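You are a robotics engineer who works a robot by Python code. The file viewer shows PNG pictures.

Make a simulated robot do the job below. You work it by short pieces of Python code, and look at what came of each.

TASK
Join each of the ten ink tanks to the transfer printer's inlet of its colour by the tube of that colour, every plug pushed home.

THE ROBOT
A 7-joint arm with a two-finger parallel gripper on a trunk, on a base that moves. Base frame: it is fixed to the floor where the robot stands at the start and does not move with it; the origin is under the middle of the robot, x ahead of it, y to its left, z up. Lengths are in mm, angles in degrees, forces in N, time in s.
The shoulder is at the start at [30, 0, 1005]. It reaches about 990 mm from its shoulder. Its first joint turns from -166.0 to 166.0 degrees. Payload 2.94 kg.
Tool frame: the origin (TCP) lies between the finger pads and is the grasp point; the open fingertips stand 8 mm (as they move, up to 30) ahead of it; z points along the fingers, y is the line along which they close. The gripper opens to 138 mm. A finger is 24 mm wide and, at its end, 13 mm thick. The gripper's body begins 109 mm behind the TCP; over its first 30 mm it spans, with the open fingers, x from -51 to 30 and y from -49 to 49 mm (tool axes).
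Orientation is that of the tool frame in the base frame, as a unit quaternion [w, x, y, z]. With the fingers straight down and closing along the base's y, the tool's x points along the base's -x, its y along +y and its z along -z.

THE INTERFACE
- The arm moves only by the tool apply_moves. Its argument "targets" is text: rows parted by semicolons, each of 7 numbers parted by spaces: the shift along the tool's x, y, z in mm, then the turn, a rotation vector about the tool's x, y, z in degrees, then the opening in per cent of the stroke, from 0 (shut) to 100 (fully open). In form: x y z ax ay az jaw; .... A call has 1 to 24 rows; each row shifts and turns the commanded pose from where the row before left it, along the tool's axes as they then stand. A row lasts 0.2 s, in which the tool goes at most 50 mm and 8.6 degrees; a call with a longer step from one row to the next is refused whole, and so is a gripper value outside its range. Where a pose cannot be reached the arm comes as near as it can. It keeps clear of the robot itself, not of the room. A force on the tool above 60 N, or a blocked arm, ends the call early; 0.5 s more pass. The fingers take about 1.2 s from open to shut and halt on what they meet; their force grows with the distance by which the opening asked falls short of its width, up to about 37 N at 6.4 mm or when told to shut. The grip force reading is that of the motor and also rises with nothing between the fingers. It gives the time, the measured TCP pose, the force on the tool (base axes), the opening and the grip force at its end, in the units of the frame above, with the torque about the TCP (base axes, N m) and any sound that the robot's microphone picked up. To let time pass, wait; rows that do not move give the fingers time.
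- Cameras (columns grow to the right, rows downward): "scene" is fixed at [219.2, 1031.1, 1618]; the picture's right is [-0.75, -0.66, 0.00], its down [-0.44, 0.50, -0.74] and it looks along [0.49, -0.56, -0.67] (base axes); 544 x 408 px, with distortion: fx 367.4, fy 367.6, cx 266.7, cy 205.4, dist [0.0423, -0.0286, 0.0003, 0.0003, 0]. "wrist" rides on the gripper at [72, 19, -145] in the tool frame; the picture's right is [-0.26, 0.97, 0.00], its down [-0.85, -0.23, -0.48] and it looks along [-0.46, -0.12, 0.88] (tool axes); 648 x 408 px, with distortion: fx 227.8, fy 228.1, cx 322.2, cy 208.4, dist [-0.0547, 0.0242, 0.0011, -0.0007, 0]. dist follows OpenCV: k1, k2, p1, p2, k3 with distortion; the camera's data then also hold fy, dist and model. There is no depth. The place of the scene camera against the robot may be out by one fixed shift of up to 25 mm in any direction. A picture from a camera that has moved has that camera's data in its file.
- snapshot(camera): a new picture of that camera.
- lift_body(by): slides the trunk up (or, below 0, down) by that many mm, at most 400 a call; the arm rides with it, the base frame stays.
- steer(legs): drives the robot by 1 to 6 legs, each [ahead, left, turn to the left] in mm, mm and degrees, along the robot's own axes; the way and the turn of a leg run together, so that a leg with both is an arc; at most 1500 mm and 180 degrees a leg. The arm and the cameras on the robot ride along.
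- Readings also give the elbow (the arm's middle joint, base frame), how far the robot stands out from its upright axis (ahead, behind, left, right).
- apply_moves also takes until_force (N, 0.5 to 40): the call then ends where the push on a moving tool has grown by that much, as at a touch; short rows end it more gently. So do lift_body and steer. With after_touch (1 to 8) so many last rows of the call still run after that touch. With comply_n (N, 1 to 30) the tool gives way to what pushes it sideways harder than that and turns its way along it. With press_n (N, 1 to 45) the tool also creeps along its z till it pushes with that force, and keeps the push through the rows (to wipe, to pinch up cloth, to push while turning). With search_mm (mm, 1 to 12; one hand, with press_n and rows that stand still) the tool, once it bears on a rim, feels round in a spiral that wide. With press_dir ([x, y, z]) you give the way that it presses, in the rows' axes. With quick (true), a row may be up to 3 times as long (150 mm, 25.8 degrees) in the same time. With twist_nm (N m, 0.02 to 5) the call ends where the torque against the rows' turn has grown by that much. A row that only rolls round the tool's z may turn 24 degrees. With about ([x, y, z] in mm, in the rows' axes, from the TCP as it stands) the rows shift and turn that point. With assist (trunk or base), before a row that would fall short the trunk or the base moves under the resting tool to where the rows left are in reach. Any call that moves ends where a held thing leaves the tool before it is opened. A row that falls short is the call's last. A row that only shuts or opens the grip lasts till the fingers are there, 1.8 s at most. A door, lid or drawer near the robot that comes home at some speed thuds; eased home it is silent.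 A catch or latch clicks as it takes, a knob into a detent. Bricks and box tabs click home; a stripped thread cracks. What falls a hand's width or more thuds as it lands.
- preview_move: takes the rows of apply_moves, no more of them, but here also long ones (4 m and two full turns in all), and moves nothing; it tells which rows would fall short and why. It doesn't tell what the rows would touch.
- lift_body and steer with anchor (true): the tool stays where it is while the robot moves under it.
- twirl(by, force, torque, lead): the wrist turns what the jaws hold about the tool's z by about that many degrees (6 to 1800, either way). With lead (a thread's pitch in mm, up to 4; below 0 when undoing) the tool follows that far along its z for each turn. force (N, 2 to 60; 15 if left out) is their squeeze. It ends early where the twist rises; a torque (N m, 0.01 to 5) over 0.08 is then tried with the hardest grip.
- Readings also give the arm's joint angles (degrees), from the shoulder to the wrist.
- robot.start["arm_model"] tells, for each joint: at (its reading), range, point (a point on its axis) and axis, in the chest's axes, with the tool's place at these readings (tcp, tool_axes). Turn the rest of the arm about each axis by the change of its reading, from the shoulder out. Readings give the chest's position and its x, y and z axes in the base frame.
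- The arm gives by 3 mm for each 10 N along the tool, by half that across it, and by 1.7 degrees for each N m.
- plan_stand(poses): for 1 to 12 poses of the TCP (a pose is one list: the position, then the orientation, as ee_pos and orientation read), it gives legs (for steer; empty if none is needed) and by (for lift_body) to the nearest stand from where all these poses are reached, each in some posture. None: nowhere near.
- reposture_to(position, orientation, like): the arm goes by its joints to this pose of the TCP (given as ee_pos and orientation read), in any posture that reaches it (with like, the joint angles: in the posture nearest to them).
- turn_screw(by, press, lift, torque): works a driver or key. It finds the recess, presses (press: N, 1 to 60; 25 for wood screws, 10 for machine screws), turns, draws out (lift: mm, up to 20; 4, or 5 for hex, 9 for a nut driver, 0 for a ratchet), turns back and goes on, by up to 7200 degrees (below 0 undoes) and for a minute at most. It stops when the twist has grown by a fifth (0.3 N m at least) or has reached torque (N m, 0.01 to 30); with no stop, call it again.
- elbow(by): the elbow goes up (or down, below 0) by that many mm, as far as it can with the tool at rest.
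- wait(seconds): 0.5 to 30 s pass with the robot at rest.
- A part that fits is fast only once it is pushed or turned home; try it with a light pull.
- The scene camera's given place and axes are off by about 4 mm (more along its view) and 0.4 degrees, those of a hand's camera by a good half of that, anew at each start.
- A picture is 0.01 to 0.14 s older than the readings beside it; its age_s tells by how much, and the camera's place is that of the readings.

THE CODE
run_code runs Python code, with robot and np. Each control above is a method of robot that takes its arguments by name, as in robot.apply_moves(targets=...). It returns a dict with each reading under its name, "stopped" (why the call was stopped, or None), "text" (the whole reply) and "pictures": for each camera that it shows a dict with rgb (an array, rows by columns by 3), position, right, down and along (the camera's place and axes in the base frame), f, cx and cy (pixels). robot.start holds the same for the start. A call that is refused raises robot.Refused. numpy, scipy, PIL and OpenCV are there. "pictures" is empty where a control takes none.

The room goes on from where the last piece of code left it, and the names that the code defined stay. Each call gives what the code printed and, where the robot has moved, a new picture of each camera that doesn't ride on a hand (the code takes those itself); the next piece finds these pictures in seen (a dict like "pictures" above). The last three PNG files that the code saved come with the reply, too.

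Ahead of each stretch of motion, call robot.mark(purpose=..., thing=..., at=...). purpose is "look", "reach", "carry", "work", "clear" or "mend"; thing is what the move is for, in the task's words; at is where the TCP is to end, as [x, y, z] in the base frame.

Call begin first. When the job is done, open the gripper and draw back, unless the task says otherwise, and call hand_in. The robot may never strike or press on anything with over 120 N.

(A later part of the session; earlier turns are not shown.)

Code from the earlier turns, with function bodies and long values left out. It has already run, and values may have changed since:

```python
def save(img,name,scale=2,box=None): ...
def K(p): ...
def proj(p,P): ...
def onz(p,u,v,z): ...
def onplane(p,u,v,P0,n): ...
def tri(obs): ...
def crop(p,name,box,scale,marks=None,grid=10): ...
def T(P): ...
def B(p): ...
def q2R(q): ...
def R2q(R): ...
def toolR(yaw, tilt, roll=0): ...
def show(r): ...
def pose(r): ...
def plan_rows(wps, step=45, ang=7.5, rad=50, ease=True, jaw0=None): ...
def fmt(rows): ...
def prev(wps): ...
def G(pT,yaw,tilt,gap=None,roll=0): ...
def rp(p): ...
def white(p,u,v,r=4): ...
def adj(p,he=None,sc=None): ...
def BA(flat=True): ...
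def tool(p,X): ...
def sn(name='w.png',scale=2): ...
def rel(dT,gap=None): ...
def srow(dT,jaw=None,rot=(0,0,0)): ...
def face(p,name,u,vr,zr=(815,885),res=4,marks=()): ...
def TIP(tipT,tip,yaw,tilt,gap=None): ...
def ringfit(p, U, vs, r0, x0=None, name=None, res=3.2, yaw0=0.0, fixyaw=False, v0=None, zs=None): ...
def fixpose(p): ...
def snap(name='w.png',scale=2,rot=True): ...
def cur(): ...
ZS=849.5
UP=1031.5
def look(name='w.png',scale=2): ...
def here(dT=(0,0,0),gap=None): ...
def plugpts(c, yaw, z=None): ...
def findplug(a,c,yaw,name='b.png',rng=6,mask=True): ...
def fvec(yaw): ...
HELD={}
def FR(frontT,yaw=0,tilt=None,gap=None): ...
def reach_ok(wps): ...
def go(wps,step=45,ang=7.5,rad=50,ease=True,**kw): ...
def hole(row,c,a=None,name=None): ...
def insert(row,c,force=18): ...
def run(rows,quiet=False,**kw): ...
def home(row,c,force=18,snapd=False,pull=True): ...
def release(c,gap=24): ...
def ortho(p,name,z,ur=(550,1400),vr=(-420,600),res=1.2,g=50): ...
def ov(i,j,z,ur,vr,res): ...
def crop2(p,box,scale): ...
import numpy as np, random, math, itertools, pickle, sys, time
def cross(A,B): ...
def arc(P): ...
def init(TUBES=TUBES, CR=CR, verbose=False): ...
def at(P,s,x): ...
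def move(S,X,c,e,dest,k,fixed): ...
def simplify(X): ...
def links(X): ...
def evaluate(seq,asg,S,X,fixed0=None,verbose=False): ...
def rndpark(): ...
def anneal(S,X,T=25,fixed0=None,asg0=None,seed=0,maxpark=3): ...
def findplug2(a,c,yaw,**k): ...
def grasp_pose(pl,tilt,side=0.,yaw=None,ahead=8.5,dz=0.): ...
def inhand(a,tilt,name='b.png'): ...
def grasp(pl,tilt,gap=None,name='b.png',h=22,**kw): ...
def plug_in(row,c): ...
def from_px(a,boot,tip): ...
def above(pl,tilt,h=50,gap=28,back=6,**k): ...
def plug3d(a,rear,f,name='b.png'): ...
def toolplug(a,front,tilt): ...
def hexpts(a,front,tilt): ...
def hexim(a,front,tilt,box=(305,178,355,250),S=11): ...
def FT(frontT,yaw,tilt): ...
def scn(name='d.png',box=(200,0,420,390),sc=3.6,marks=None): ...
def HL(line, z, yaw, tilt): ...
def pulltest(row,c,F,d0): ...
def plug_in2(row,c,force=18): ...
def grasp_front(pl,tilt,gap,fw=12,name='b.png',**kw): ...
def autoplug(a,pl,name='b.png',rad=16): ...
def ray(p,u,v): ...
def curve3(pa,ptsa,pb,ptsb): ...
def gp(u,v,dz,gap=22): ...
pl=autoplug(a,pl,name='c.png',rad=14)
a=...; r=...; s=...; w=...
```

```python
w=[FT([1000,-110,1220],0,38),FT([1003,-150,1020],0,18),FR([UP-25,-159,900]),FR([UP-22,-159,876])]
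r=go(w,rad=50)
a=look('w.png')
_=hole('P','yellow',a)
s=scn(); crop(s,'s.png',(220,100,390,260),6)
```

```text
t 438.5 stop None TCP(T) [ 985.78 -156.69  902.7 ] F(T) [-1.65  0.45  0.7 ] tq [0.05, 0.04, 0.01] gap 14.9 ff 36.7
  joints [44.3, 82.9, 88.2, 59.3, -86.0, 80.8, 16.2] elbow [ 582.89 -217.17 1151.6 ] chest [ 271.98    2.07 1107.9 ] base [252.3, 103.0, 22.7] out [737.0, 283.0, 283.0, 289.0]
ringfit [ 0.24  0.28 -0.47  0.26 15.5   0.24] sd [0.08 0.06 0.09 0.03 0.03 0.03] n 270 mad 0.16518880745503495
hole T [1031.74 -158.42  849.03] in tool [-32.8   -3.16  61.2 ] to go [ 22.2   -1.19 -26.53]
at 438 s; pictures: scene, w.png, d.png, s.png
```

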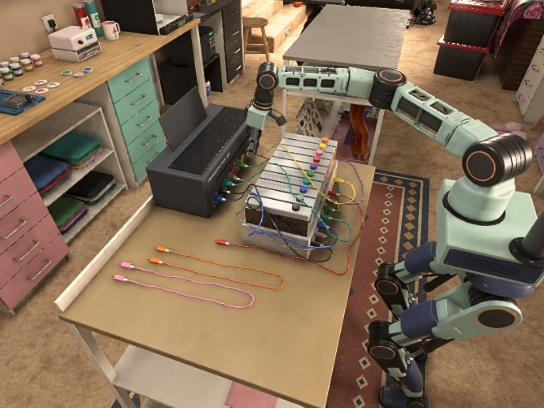

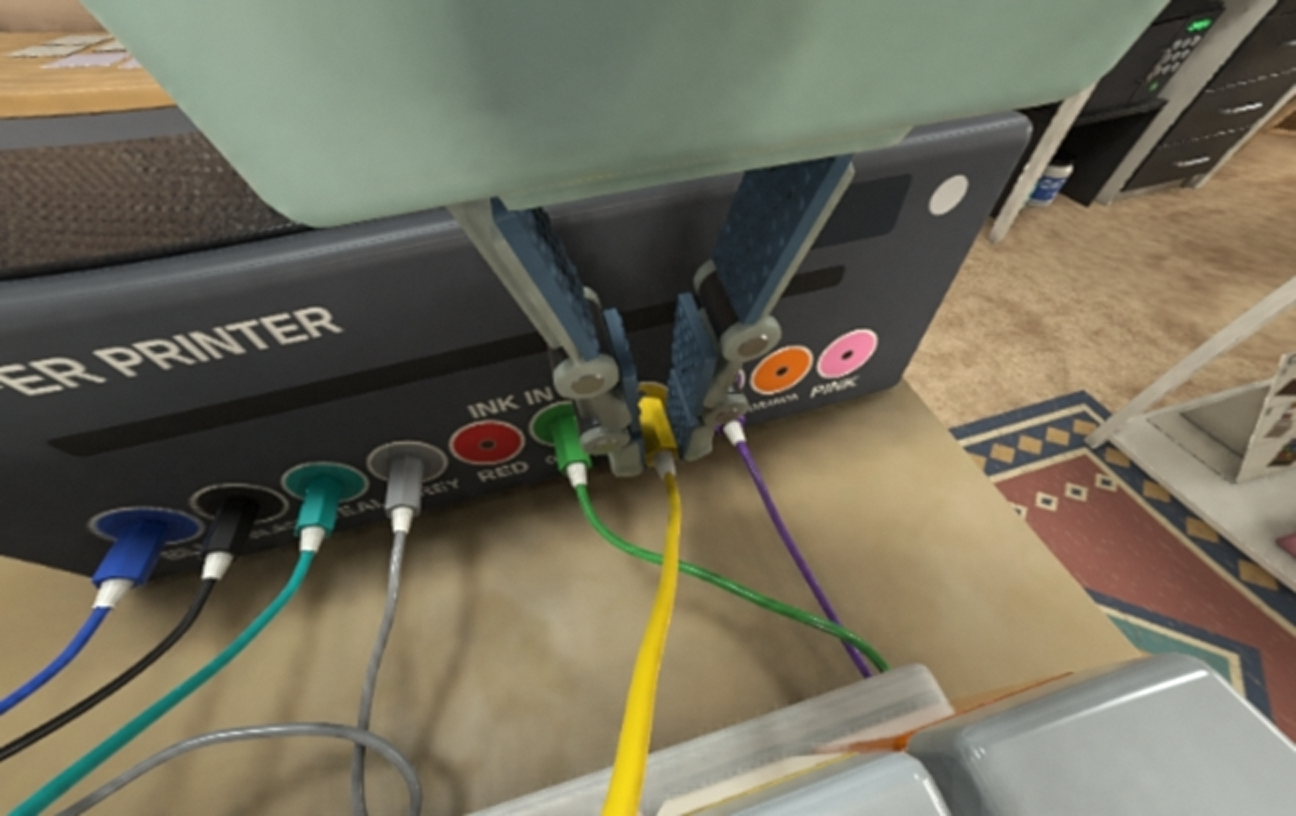

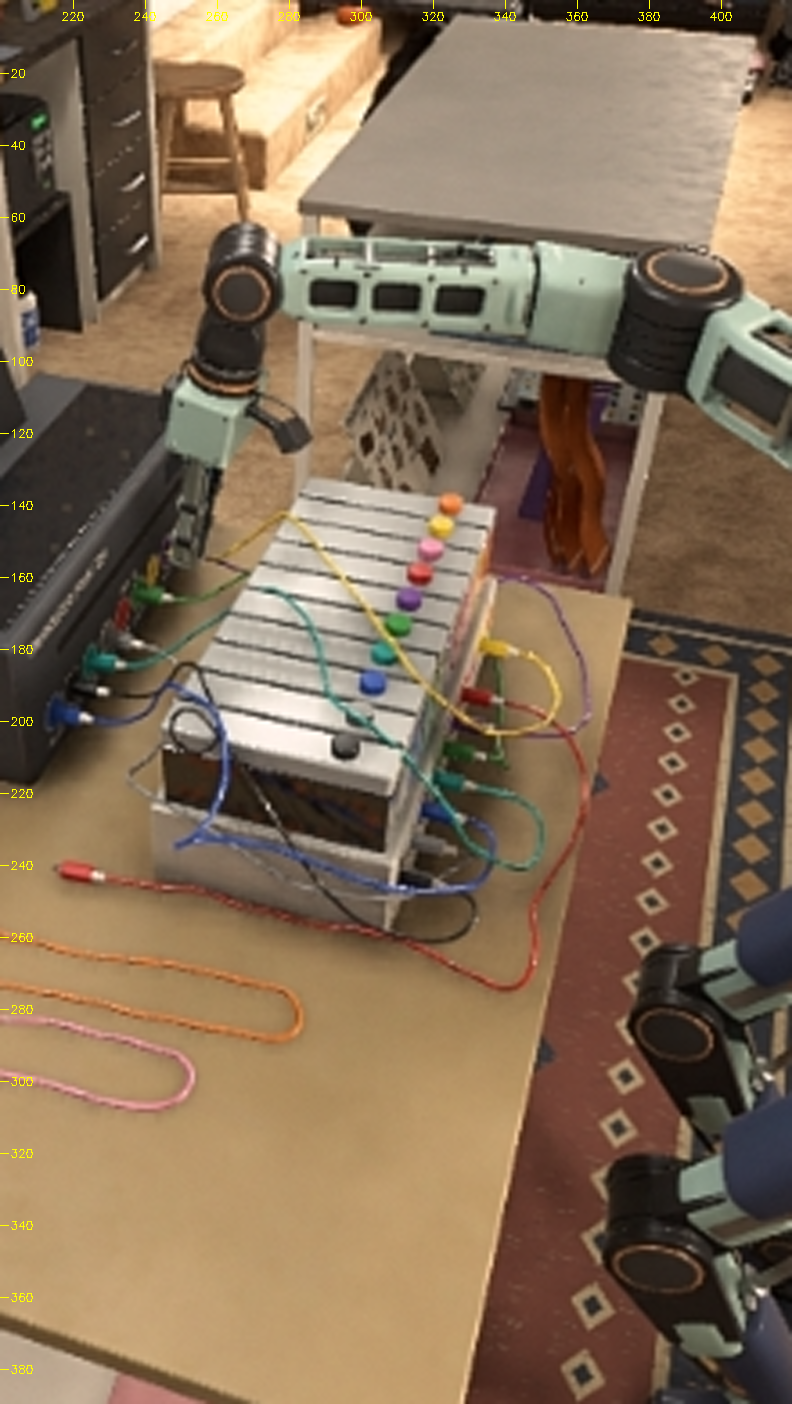

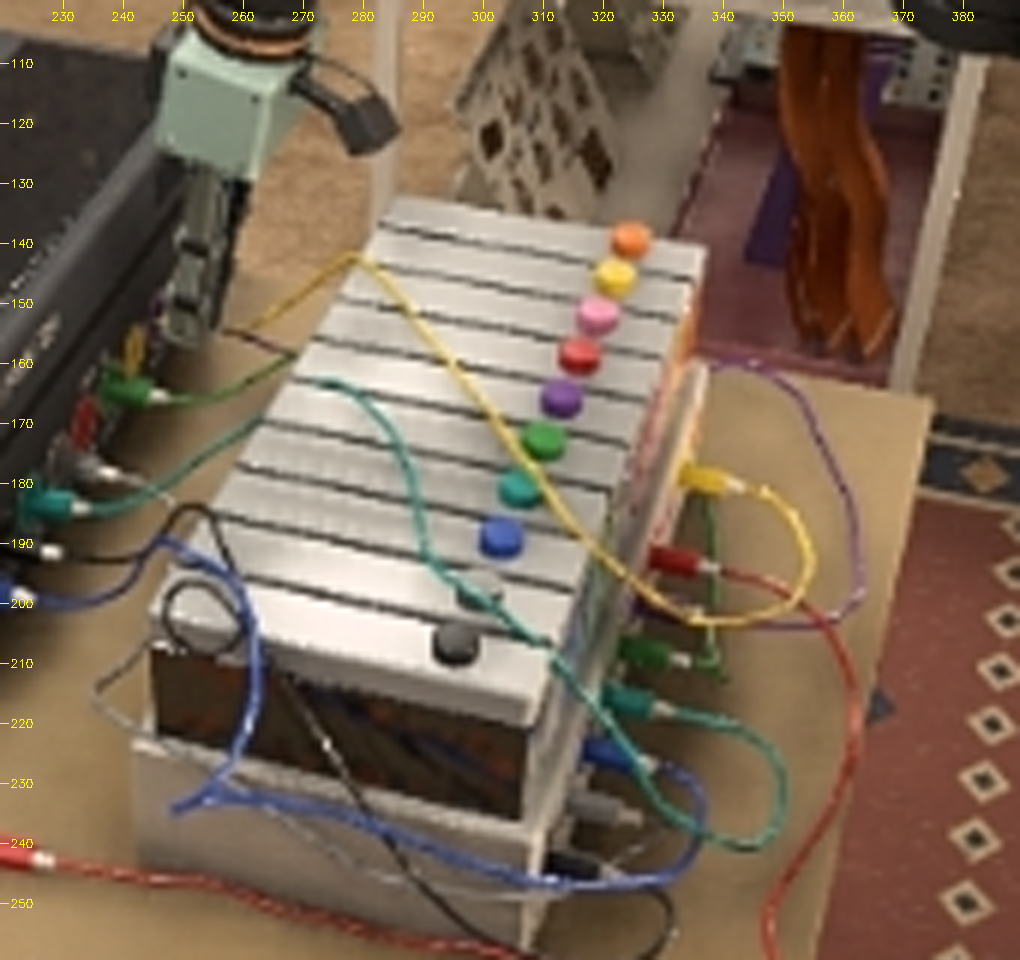

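```python
r=go([FR([UP-15,-159.3,ZS+0.3],0)])
robot.mark(purpose='work',thing='yellow tube plug into the printer',at=list(B([UP-24,-159,878])))
r=plug_in2('P','yellow')
a=look('w.png')
```

```text
t 439.2 stop None TCP(T) [ 992.06 -157.72  878.2 ] F(T) [-1.65  0.45  1.  ] tq [-0.01, 0.07, 0.02] gap 14.9 ff 36.6
  joints [43.6, 84.4, 86.5, 58.3, -86.7, 78.2, 15.2] elbow [ 587.77 -217.63 1140.7 ] chest [ 271.89    2.1  1107.7 ] base [252.3, 103.0, 22.7] out [742.0, 283.0, 283.0, 287.0]
ringfit [-0.48 -0.27  1.97 -0.13 15.65  0.03] sd [0.08 0.06 0.12 0.03 0.03 0.04] n 272 mad 0.18019765796467002
hole T [1031.02 -158.97  851.47] in tool [-29.85  -1.17  35.46] to go [14.1   0.85 -1.8 ]
F [-5.01  1.48  4.1 ] None
ringfit [ 0.5  -0.16 -0.42  0.29 15.65  0.31] sd [0.07 0.06 0.07 0.03 0.03 0.03] n 283 mad 0.1585873348044764
hole T [1032.   -158.86  849.08] in tool [-22.84  -1.82  32.93] to go [ 6.71  0.21 -0.82]
  >> ['the tool went since the first touch: [8.8, 3.4, 2.2]', 'heard: snap', 'stopped in row 6: it sank and bears again, or is held from two sides; the commanded pose is now the measured o']
search: F [-3.97 -0.23  3.  ] snap True
ringfit [-0.38  0.44  0.94  0.24 15.62  0.3 ] sd [0.06 0.06 0.07 0.02 0.03 0.04] n 285 mad 0.1779947453451403
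hole T [1031.12 -158.26  850.44] in tool [-16.23  -1.95  31.66] to go [-0.12  0.06 -0.96]
pull 3.089877234098994 [3.75 0.97 1.89]
ringfit [ 0.27 -0.81 -0.93  0.19 15.6   0.29] sd [0.06 0.06 0.08 0.03 0.03 0.04] n 283 mad 0.19048216846395682
hole T [1031.77 -159.51  848.57] in tool [-16.27  -1.91  31.63] to go [-0.08  0.1  -0.93]
HELD
at 445 s; pictures: scene, w.png
```

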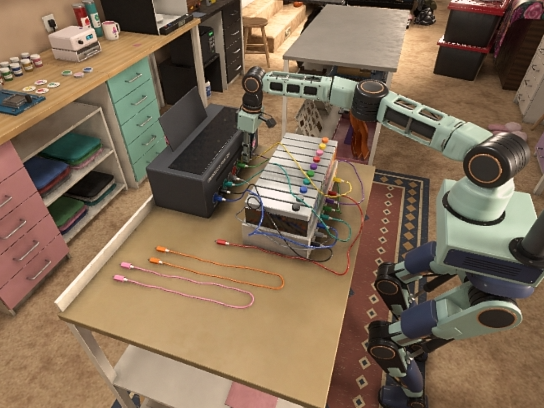

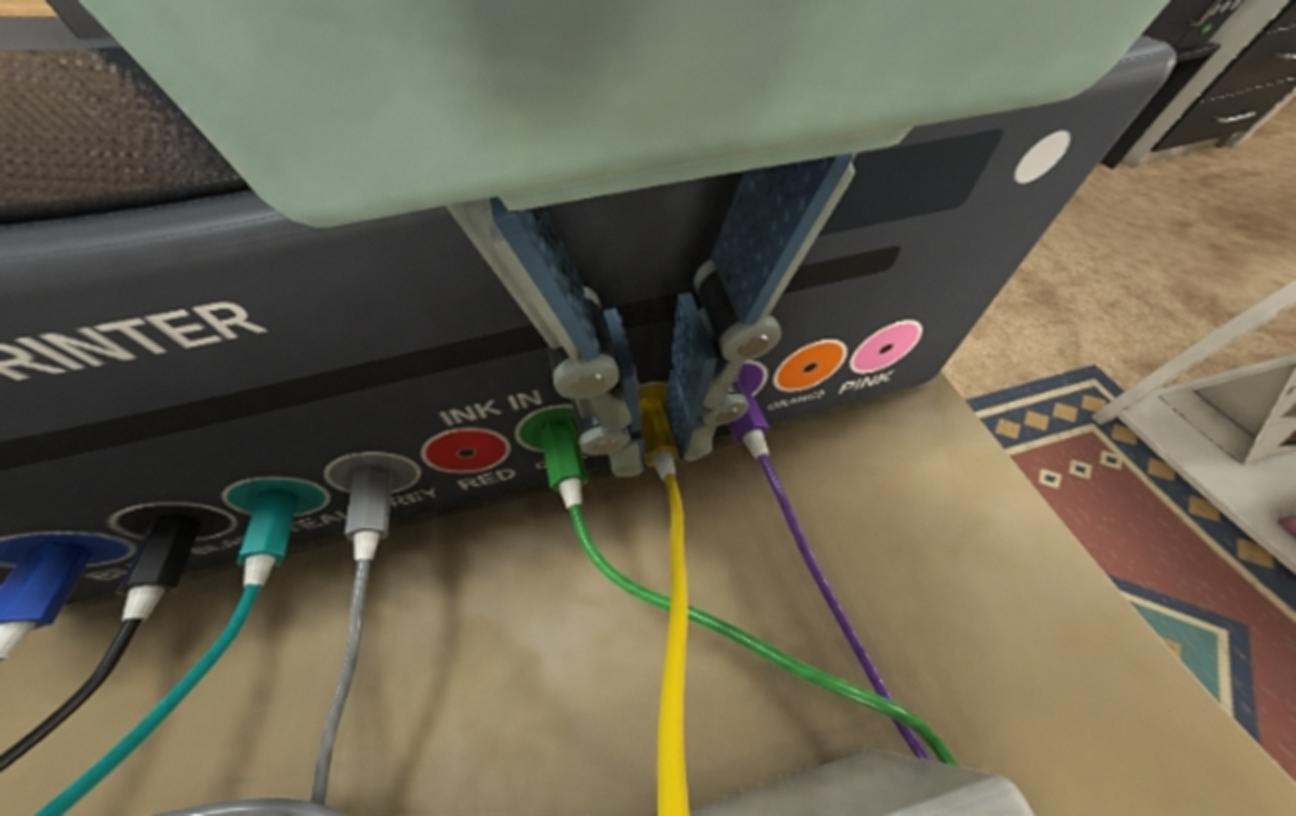

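```python
s=scn()
crop(s,'s.png',(205,190,285,260),12)
pl=from_px(s,(226.6,243.0),(215.3,241.4)); print(pl)
def clear(g,box=((702,885),(-203,185),(799,964))):
    P,R=g[0],g[1]
    best=1e9
    for x in np.linspace(-51,30,12):
        for y in np.linspace(-49,49,14):
            for z in np.linspace(-109,-160,12):
                q=T(P+R@np.array([x,y,z]))
                d=np.linalg.norm([max(b[0]-c,0,c-b[1]) for b,c in zip(box,q)])
                best=min(best,d)
    return best
for tl in (3,6,8,10,12):
    print(tl,[round(clear(grasp_pose(pl,tl,dz=-1.5,yaw=pl[2]+dy)),1) for dy in (0,-6,-12)])
```

```text
from px [939.32 212.39] 8.161057478736312 len 34.94291720467274
[939.32 212.39   8.16]
3 [np.float64(27.9), np.float64(25.5), np.float64(21.3)]
6 [np.float64(19.6), np.float64(17.1), np.float64(12.9)]
8 [np.float64(13.8), np.float64(11.5), np.float64(7.4)]
10 [np.float64(8.1), np.float64(5.7), np.float64(1.9)]
12 [np.float64(2.7), np.float64(0.0), np.float64(0.0)]
at 445 s; pictures: d.png, s.png
```

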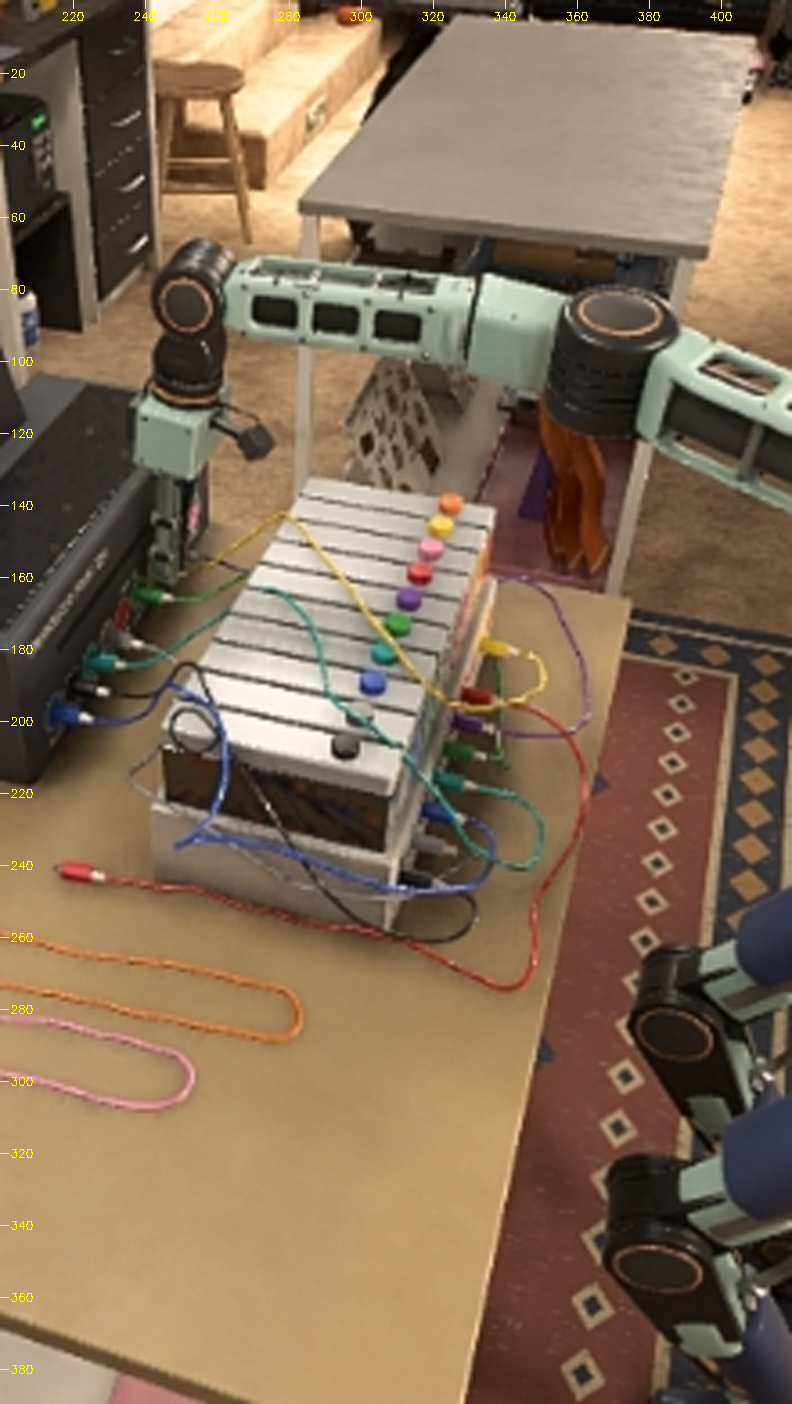

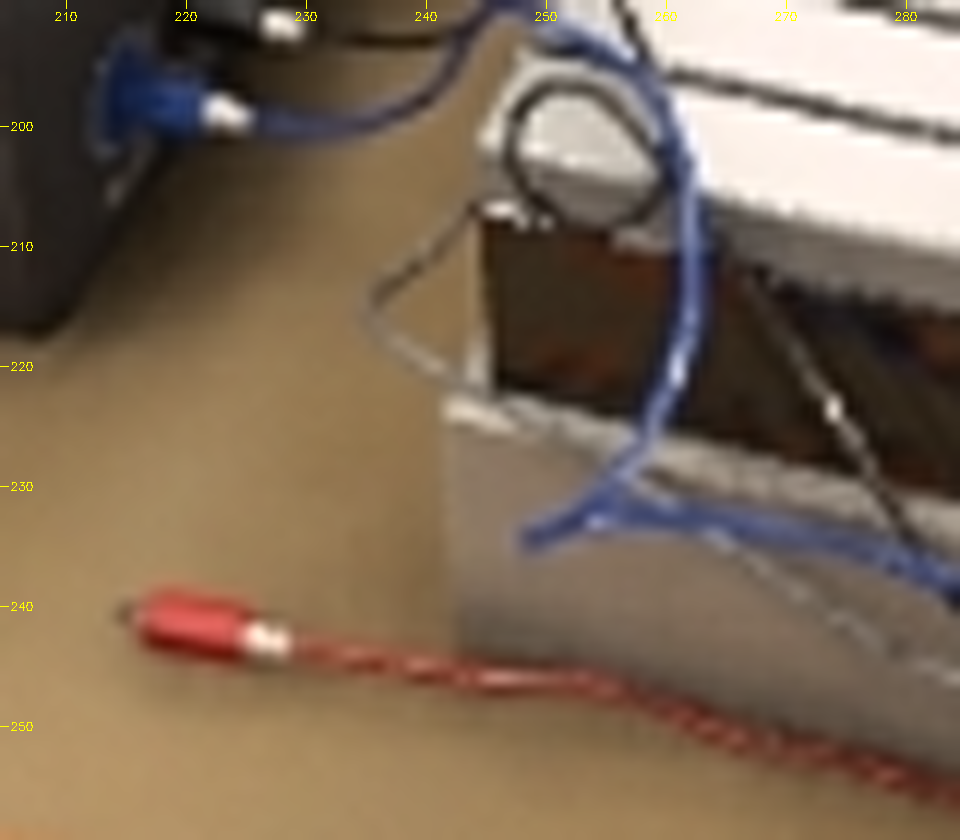

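```python
release('yellow')
robot.mark(purpose='reach',thing='red tube, loose plug',at=list(B([944,213,832])))
w=[here((-8,0,60),24),G([985,-130,1020],0,12,24),G([970,170,1030],3,8,26),G([953,216,935],5,7,26),above(pl,7,h=45,gap=26,back=-4,yaw=5)]
r=go(w,rad=50)
a=look('w.png')
pl=autoplug(a,pl,name='c.png',rad=14); print(pl)
s=scn(); crop(s,'s.png',(190,150,310,270),8)
```

```text
t 449.5 stop None TCP(T) [947.99 217.73 879.7 ] F(T) [ 0.84  0.2  -0.3 ] tq [-0.02, 0.01, -0.03] gap 25.5 ff 0.0
  joints [10.3, 81.1, 81.2, 59.1, -82.6, 82.6, 44.0] elbow [ 657.35  -27.01 1161.6 ] chest [ 273.35    2.8  1109.5 ] base [252.4, 103.0, 22.7] out [715.0, 283.0, 283.0, 283.0]
boot [934.93 209.26 807.3 ] yaw 3.1610574787363106
plug rear [939.17 209.51   3.16] score 3.34
[939.17 209.51   3.16]
at 449 s; pictures: scene, c.png, d.png, s.png
```

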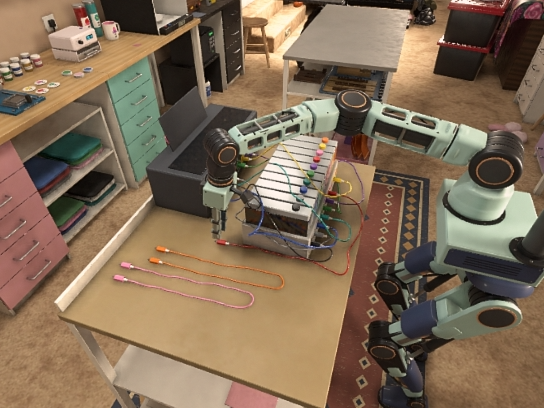

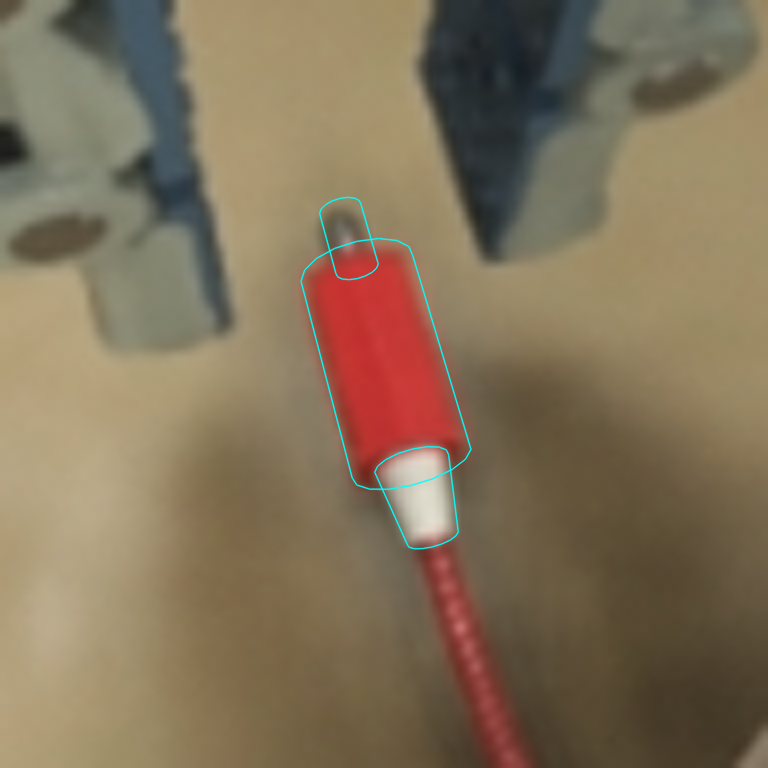

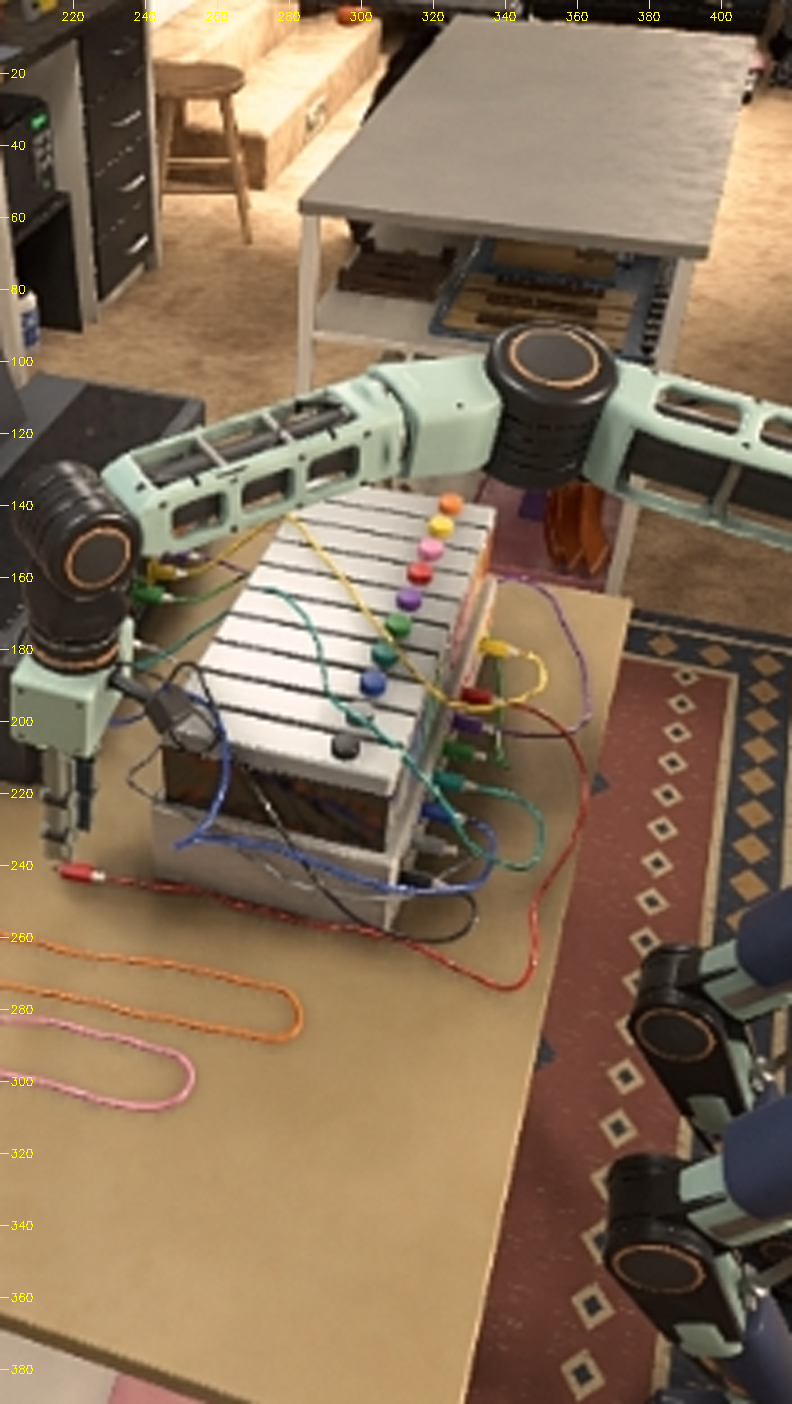

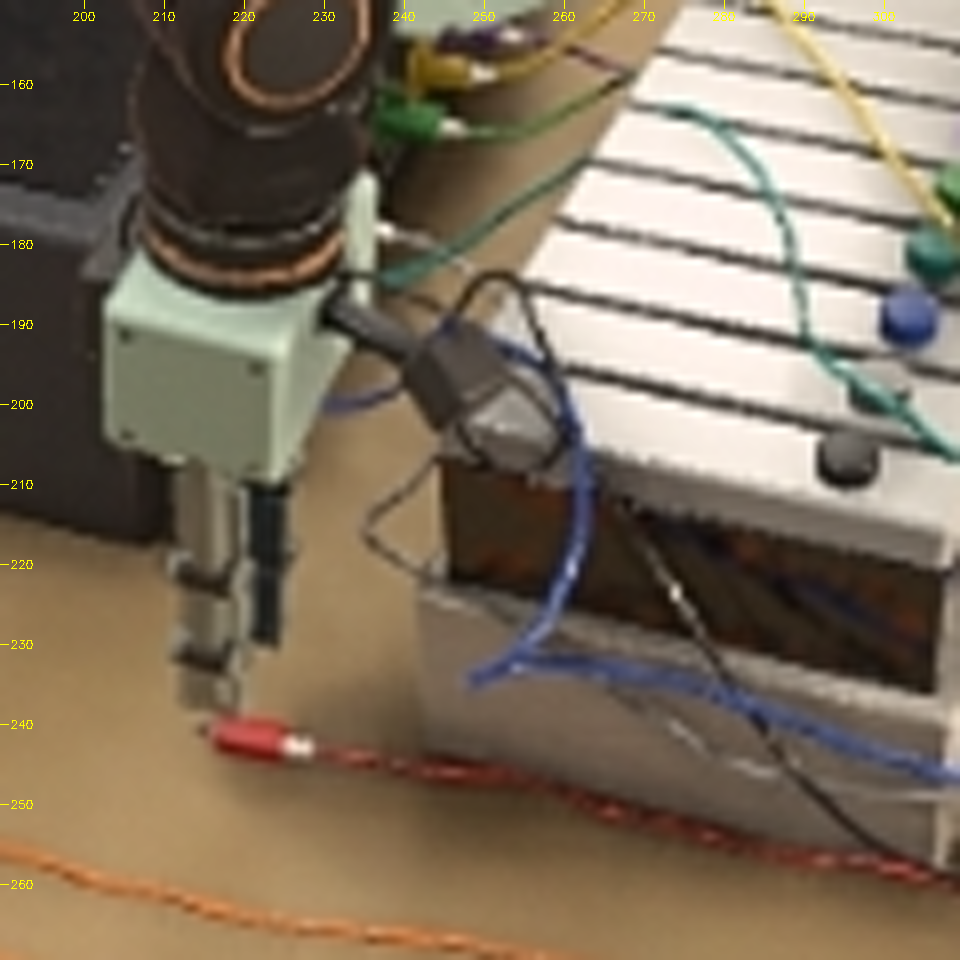

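```python
print(clear(grasp_pose(pl,7,dz=-1.2,yaw=2,ahead=9.5)))
r=grasp(pl,7,gap=25.5,dz=-1.2,yaw=2,ahead=9.5)
print(HELD)
s=scn(); crop(s,'s.png',(190,150,310,270),8)
```

```text
14.99624460309576
t 451.3 stop None TCP(T) [941.74 210.01 829.5 ] F(T) [-0.09 -0.5   1.1 ] tq [-0.03, 0.0, 0.01] gap 15.3 ff 36.9
  joints [12.5, 84.0, 78.8, 63.5, -84.7, 78.2, 49.1] elbow [ 660.8   -37.15 1138.5 ] chest [ 272.68    1.67 1106.6 ] base [252.4, 103.0, 22.7] out [707.0, 283.0, 283.0, 283.0]
grasp err [-3.54 -1.44 -0.85]
plug rear [937.7  207.29  -2.31] score 3.59
front in tool [-19.6   -2.85  26.68] yaw diff -4.5
{'tilt': 7, 'front': array([-19.6 ,  -2.  ,  26.68])}
at 451 s; pictures: scene, b.png, d.png, s.png
```

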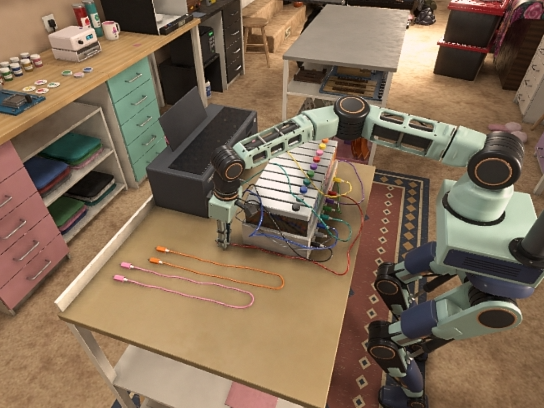

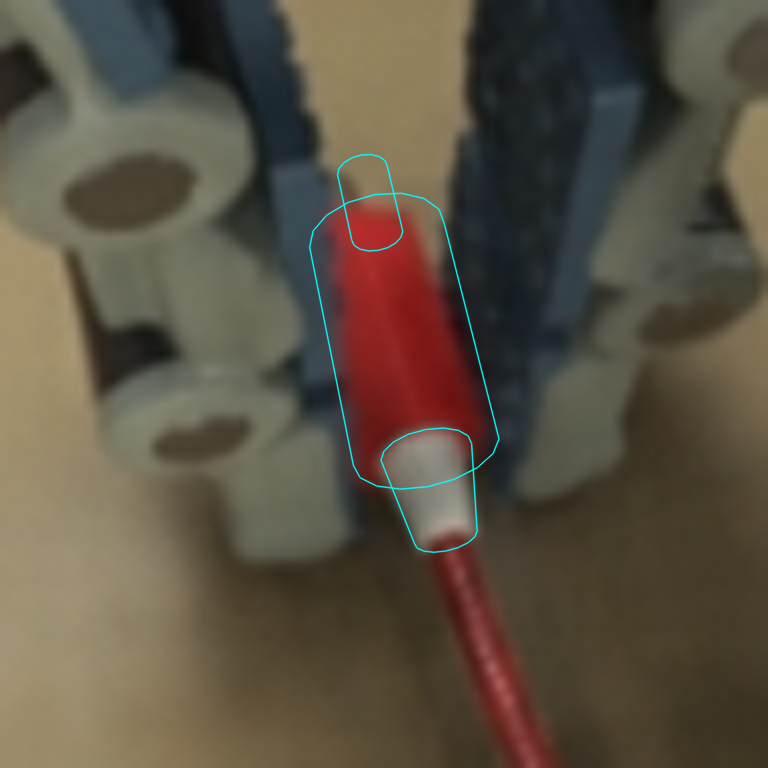

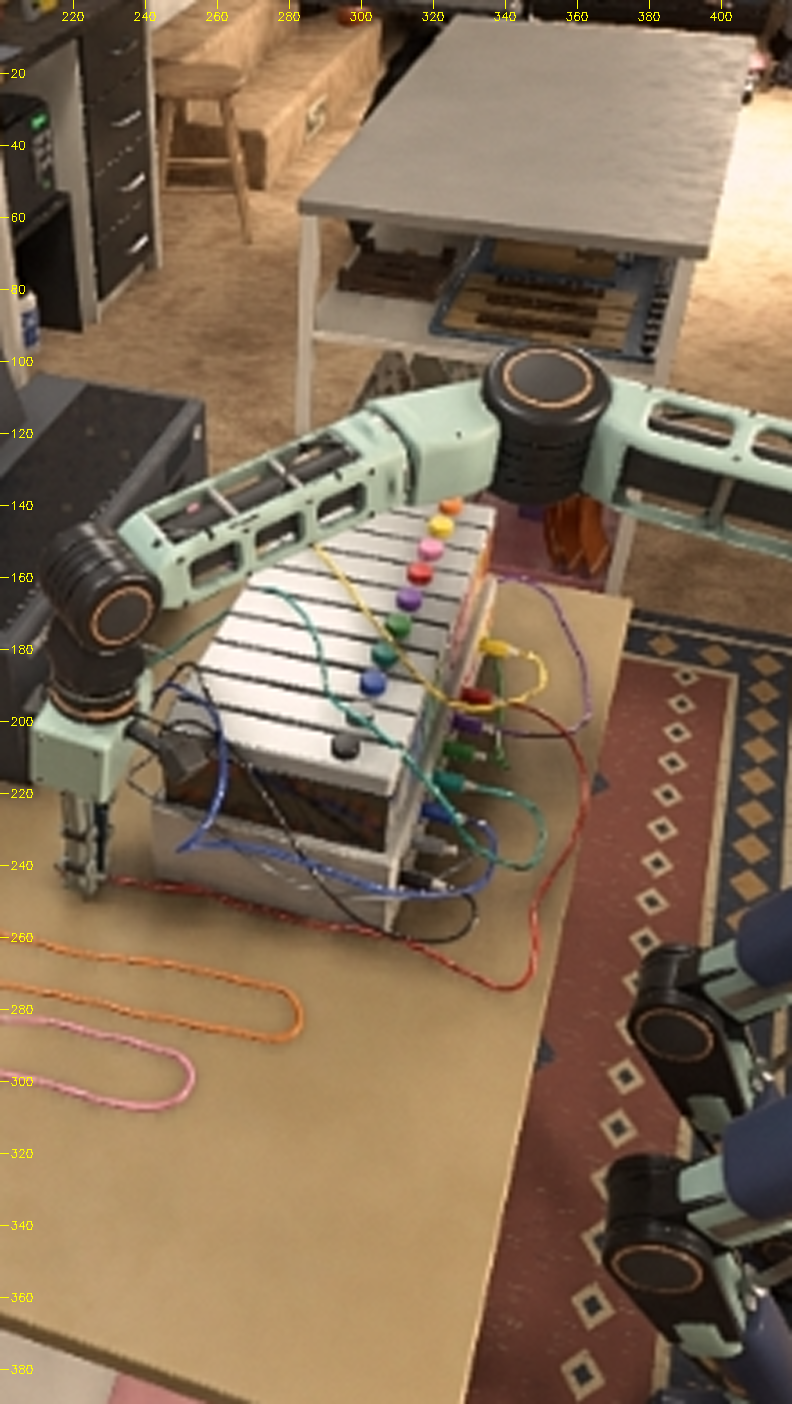

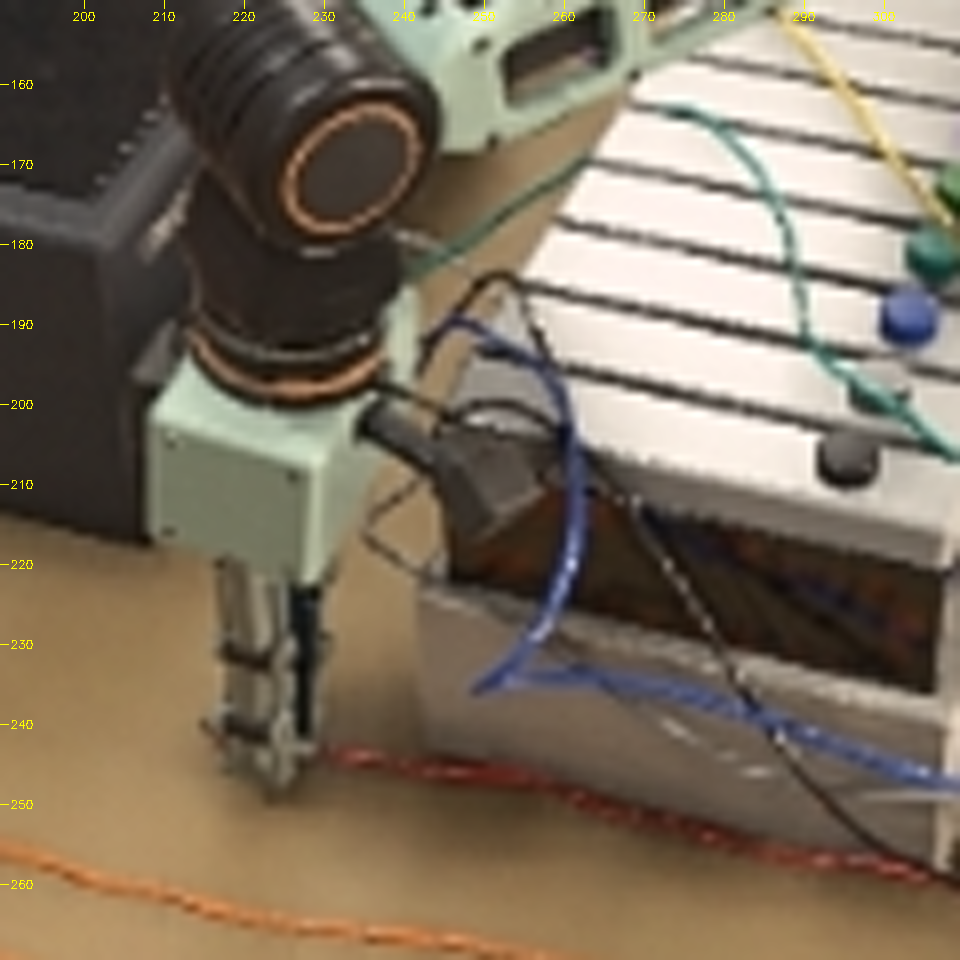

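```python
robot.mark(purpose='carry',thing='red tube plug to the printer',at=list(B([UP-40,-81,905])))
w=[FT([972,225,828],3,7),FT([965,305,870],8,7),FT([880,350,1010],10,10),HL([625,300],1170,3,22),HL([585,190],1240,0,28),HL([590,20],1285,0,30),FT([830,-50,1365],0,40),FT([975,-70,1355],0,46)]
r=go(w,rad=50)
a=look('w.png')
s=scn(); crop(s,'s.png',(200,100,390,300),5)
```

```text
Traceback (most recent call last):
  File "code180", line 3, in <module>
    r=go(w,rad=50)
  File "code31", line 10, in go
    reach_ok(wps);return run(plan_rows(wps,step,ang,rad,ease),**kw)
    ~~~~~~~~^^^^^
  File "code31", line 8, in reach_ok
    if 'every row is in reach' not in t: raise RuntimeError(t)
                                         ^^^^^^^^^^^^^^^^^^^^^
RuntimeError: would fall short: row 6, 7 (row 6: joint 3 at its end (1 is at the shoulder); short by 100.0 mm and 1.0 degrees; another posture of the arm reaches the last pose; with assist the robot looks for a place from which the rows are in reach)
at 451 s; pictures: scene
```

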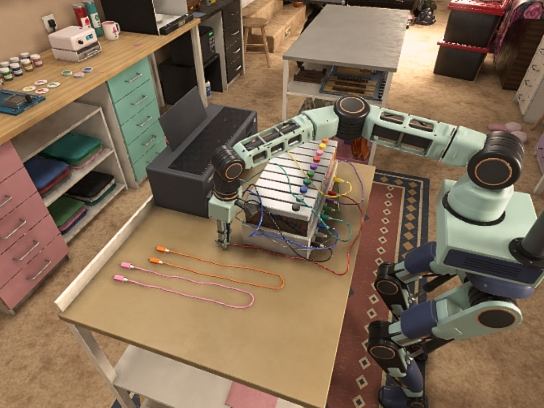

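```python
r=go(w[:3],rad=40)
r=robot.elbow(by=130); print(r['text'][-600:])
print(prev(w[3:]))
```

```text
t 453.4 stop None TCP(T) [ 856.75  344.54 1032.3 ] F(T) [0.43 0.26 0.1 ] tq [-0.01, -0.02, 0.02] gap 14.8 ff 37.3
  joints [0.9, 68.1, 88.4, 64.7, -77.7, 92.0, 55.3] elbow [ 637.2    36.56 1239.4 ] chest [ 273.42    0.3  1107.8 ] base [252.4, 103.0, 22.7] out [619.0, 283.0, 384.0, 283.0]
clock: 455.4
ee_pos: [665.2, 640.7, 1032.5]
orientation: [0.083, -0.272, 0.958, 0.025]
wrist_force: [0.0, 0.2, 0.7]
torque: [0.05, 0.02, -0.03]
finger_gap: 14.8
finger_force: 36.5
joint angles: [-20.8, 42.0, 21.9, 64.6, -20.5, 67.4, 34.0]
elbow: [464.7, 307.1, 1354.8]
trunk travel left (down, up): [-328.0, 126.0]
robot x, y, heading: [252.4, 103.0, 22.7]
stands out: [619.0, 283.0, 384.0, 283.0]
chest position: [253.5, 102.7, 1107.4]
chest axes: [[0.9228, 0.3852, -0.0001], [-0.3852, 0.9228, 0.0001], [0.0002, 0.0, 1.0]]
preview: would fall short: row 3, 4 (row 3: joint 3 at its end (1 is at the shoulder); short by 96.0 mm and 1.0 degrees; another posture of the arm reaches the last pose; with assist the robot looks for a place from which the rows are in reach)
None
at 455 s; pictures: scene
```

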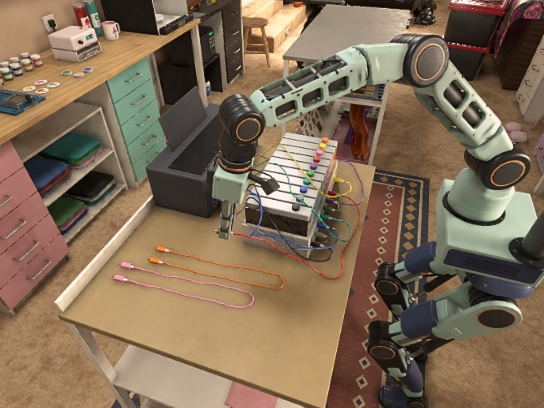

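```python
cands=[
[HL([625,300],1150,3,12),HL([590,190],1200,0,12),HL([595,20],1240,0,14),FT([830,-50,1350],0,32),FT([975,-70,1355],0,46)],
[HL([625,300],1130,3,8),HL([595,190],1170,0,8),HL([605,20],1200,0,8),FT([830,-50,1330],0,28),FT([975,-70,1355],0,46)],
]
for w in cands:
    try:
        reach_ok(w); print('ok',[np.round(T(x[0])) for x in w]); break
    except Exception as e: print(e); w=None
if w:
    r=go(w,rad=50)
    a=look('w.png')
    s=scn(); crop(s,'s.png',(200,100,390,300),5)
```

```text
ok [array([ 657.,  304., 1172.]), array([ 622.,  192., 1222.]), array([ 626.,   22., 1261.]), array([ 799.,  -48., 1362.]), array([ 942.,  -68., 1359.])]
t 460.5 stop None TCP(T) [ 941.33  -70.24 1356.9 ] F(T) [ 0.02  0.32 -0.9 ] tq [-0.01, 0.02, -0.01] gap 14.8 ff 36.5
  joints [-8.6, 13.0, -24.7, 68.0, 17.9, 55.8, -17.1] elbow [ 414.01    5.51 1449.6 ] chest [ 273.33    0.33 1107.6 ] base [252.3, 103.0, 22.7] out [695.0, 283.0, 283.0, 283.0]
at 461 s; pictures: scene, w.png, d.png, s.png
```

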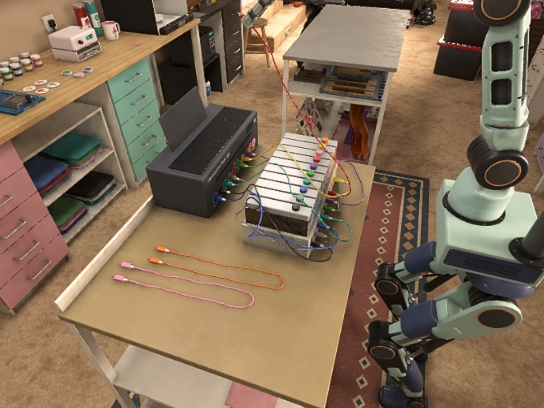

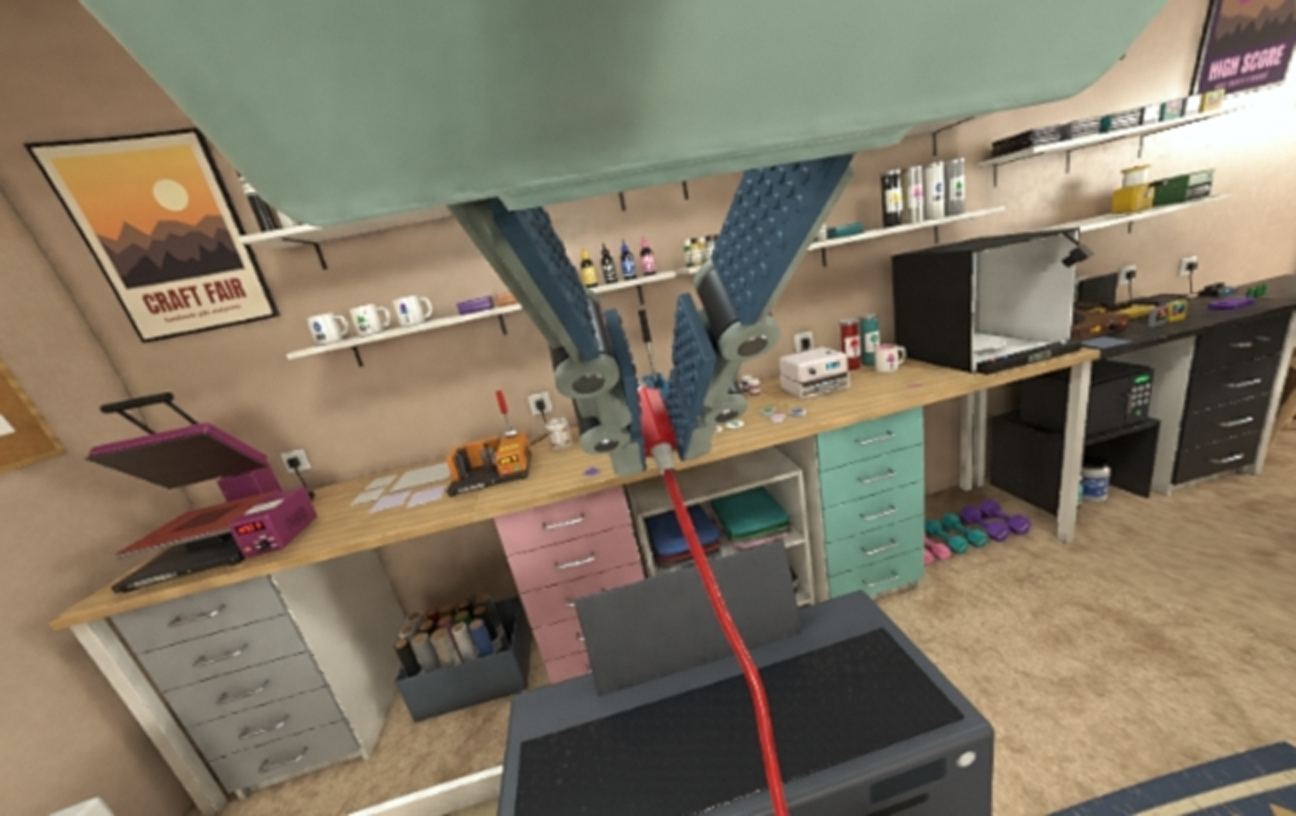

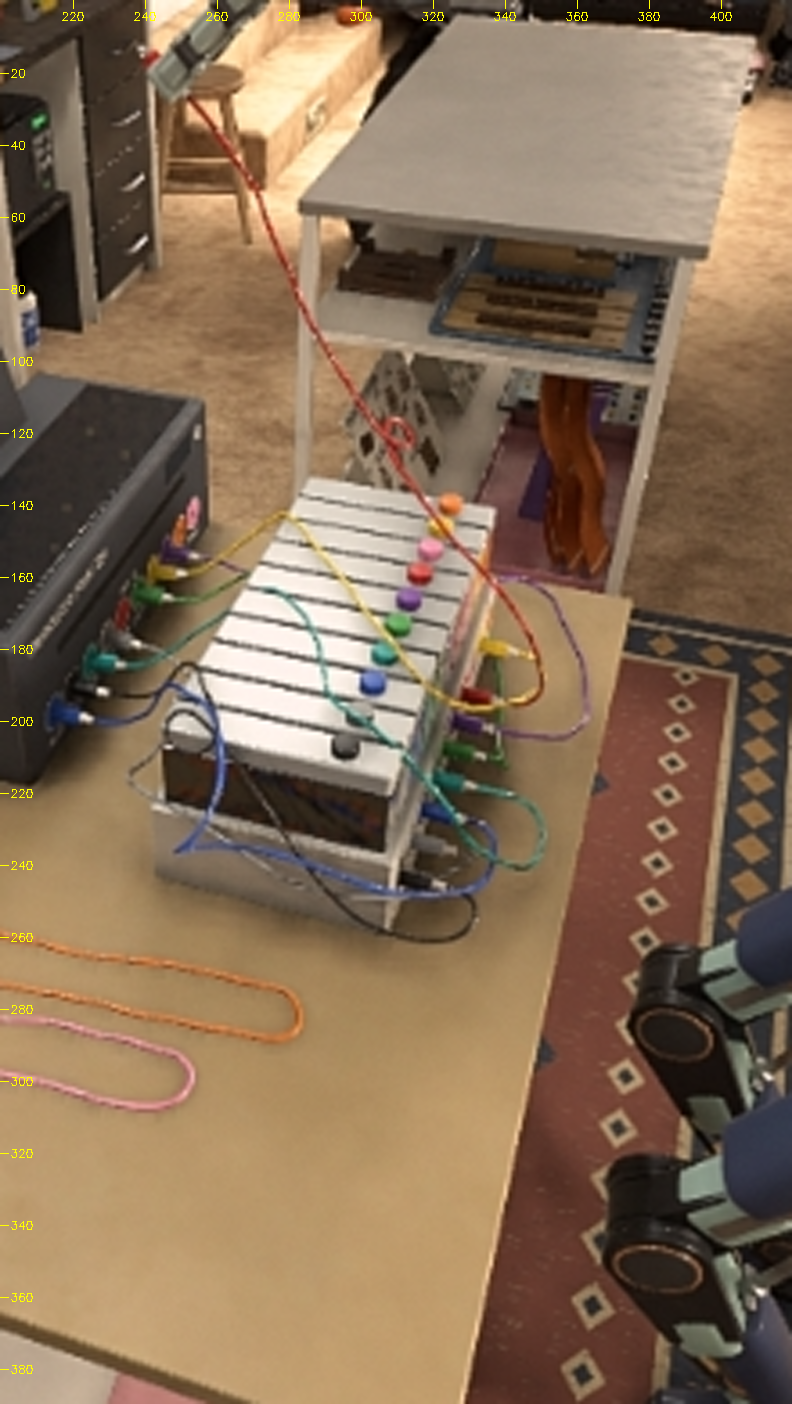

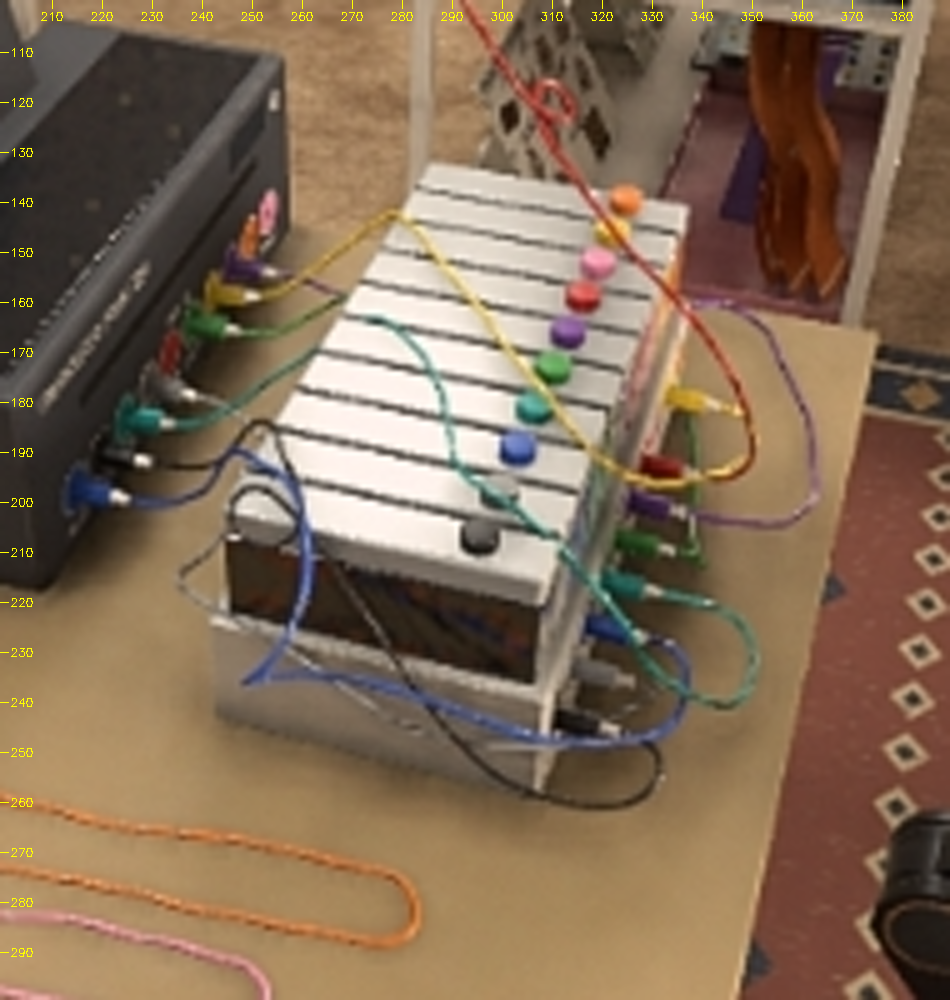

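```python
w=[FT([995,-20,1220],0,34),FT([1003,-55,1025],0,15),FR([UP-25,-81,900]),FR([UP-22,-81,876])]
r=go(w,rad=50)
a=look('w.png')
_=hole('P','red',a)
s=scn(); crop(s,'s.png',(220,100,390,260),6)
```

```text
t 464.1 stop None TCP(T) [987.04 -77.5  902.7 ] F(T) [ 0.85 -0.02 -0.4 ] tq [0.0, 0.0, 0.01] gap 14.8 ff 36.4
  joints [-2.1, 58.1, -21.3, 56.1, 21.4, 61.9, -16.9] elbow [ 628.69    3.22 1269.9 ] chest [ 273.43    1.91 1106.4 ] base [252.4, 103.0, 22.7] out [749.0, 283.0, 283.0, 283.0]
ringfit [-0.61  0.75  0.56  0.16 15.54  0.27] sd [0.06 0.08 0.1  0.04 0.04 0.05] n 225 mad 0.22876230813803922
hole T [1030.89  -79.95  850.06] in tool [-35.91  -3.48  58.34] to go [ 20.11  -1.51 -29.38]
at 464 s; pictures: scene, w.png, d.png, s.png
```

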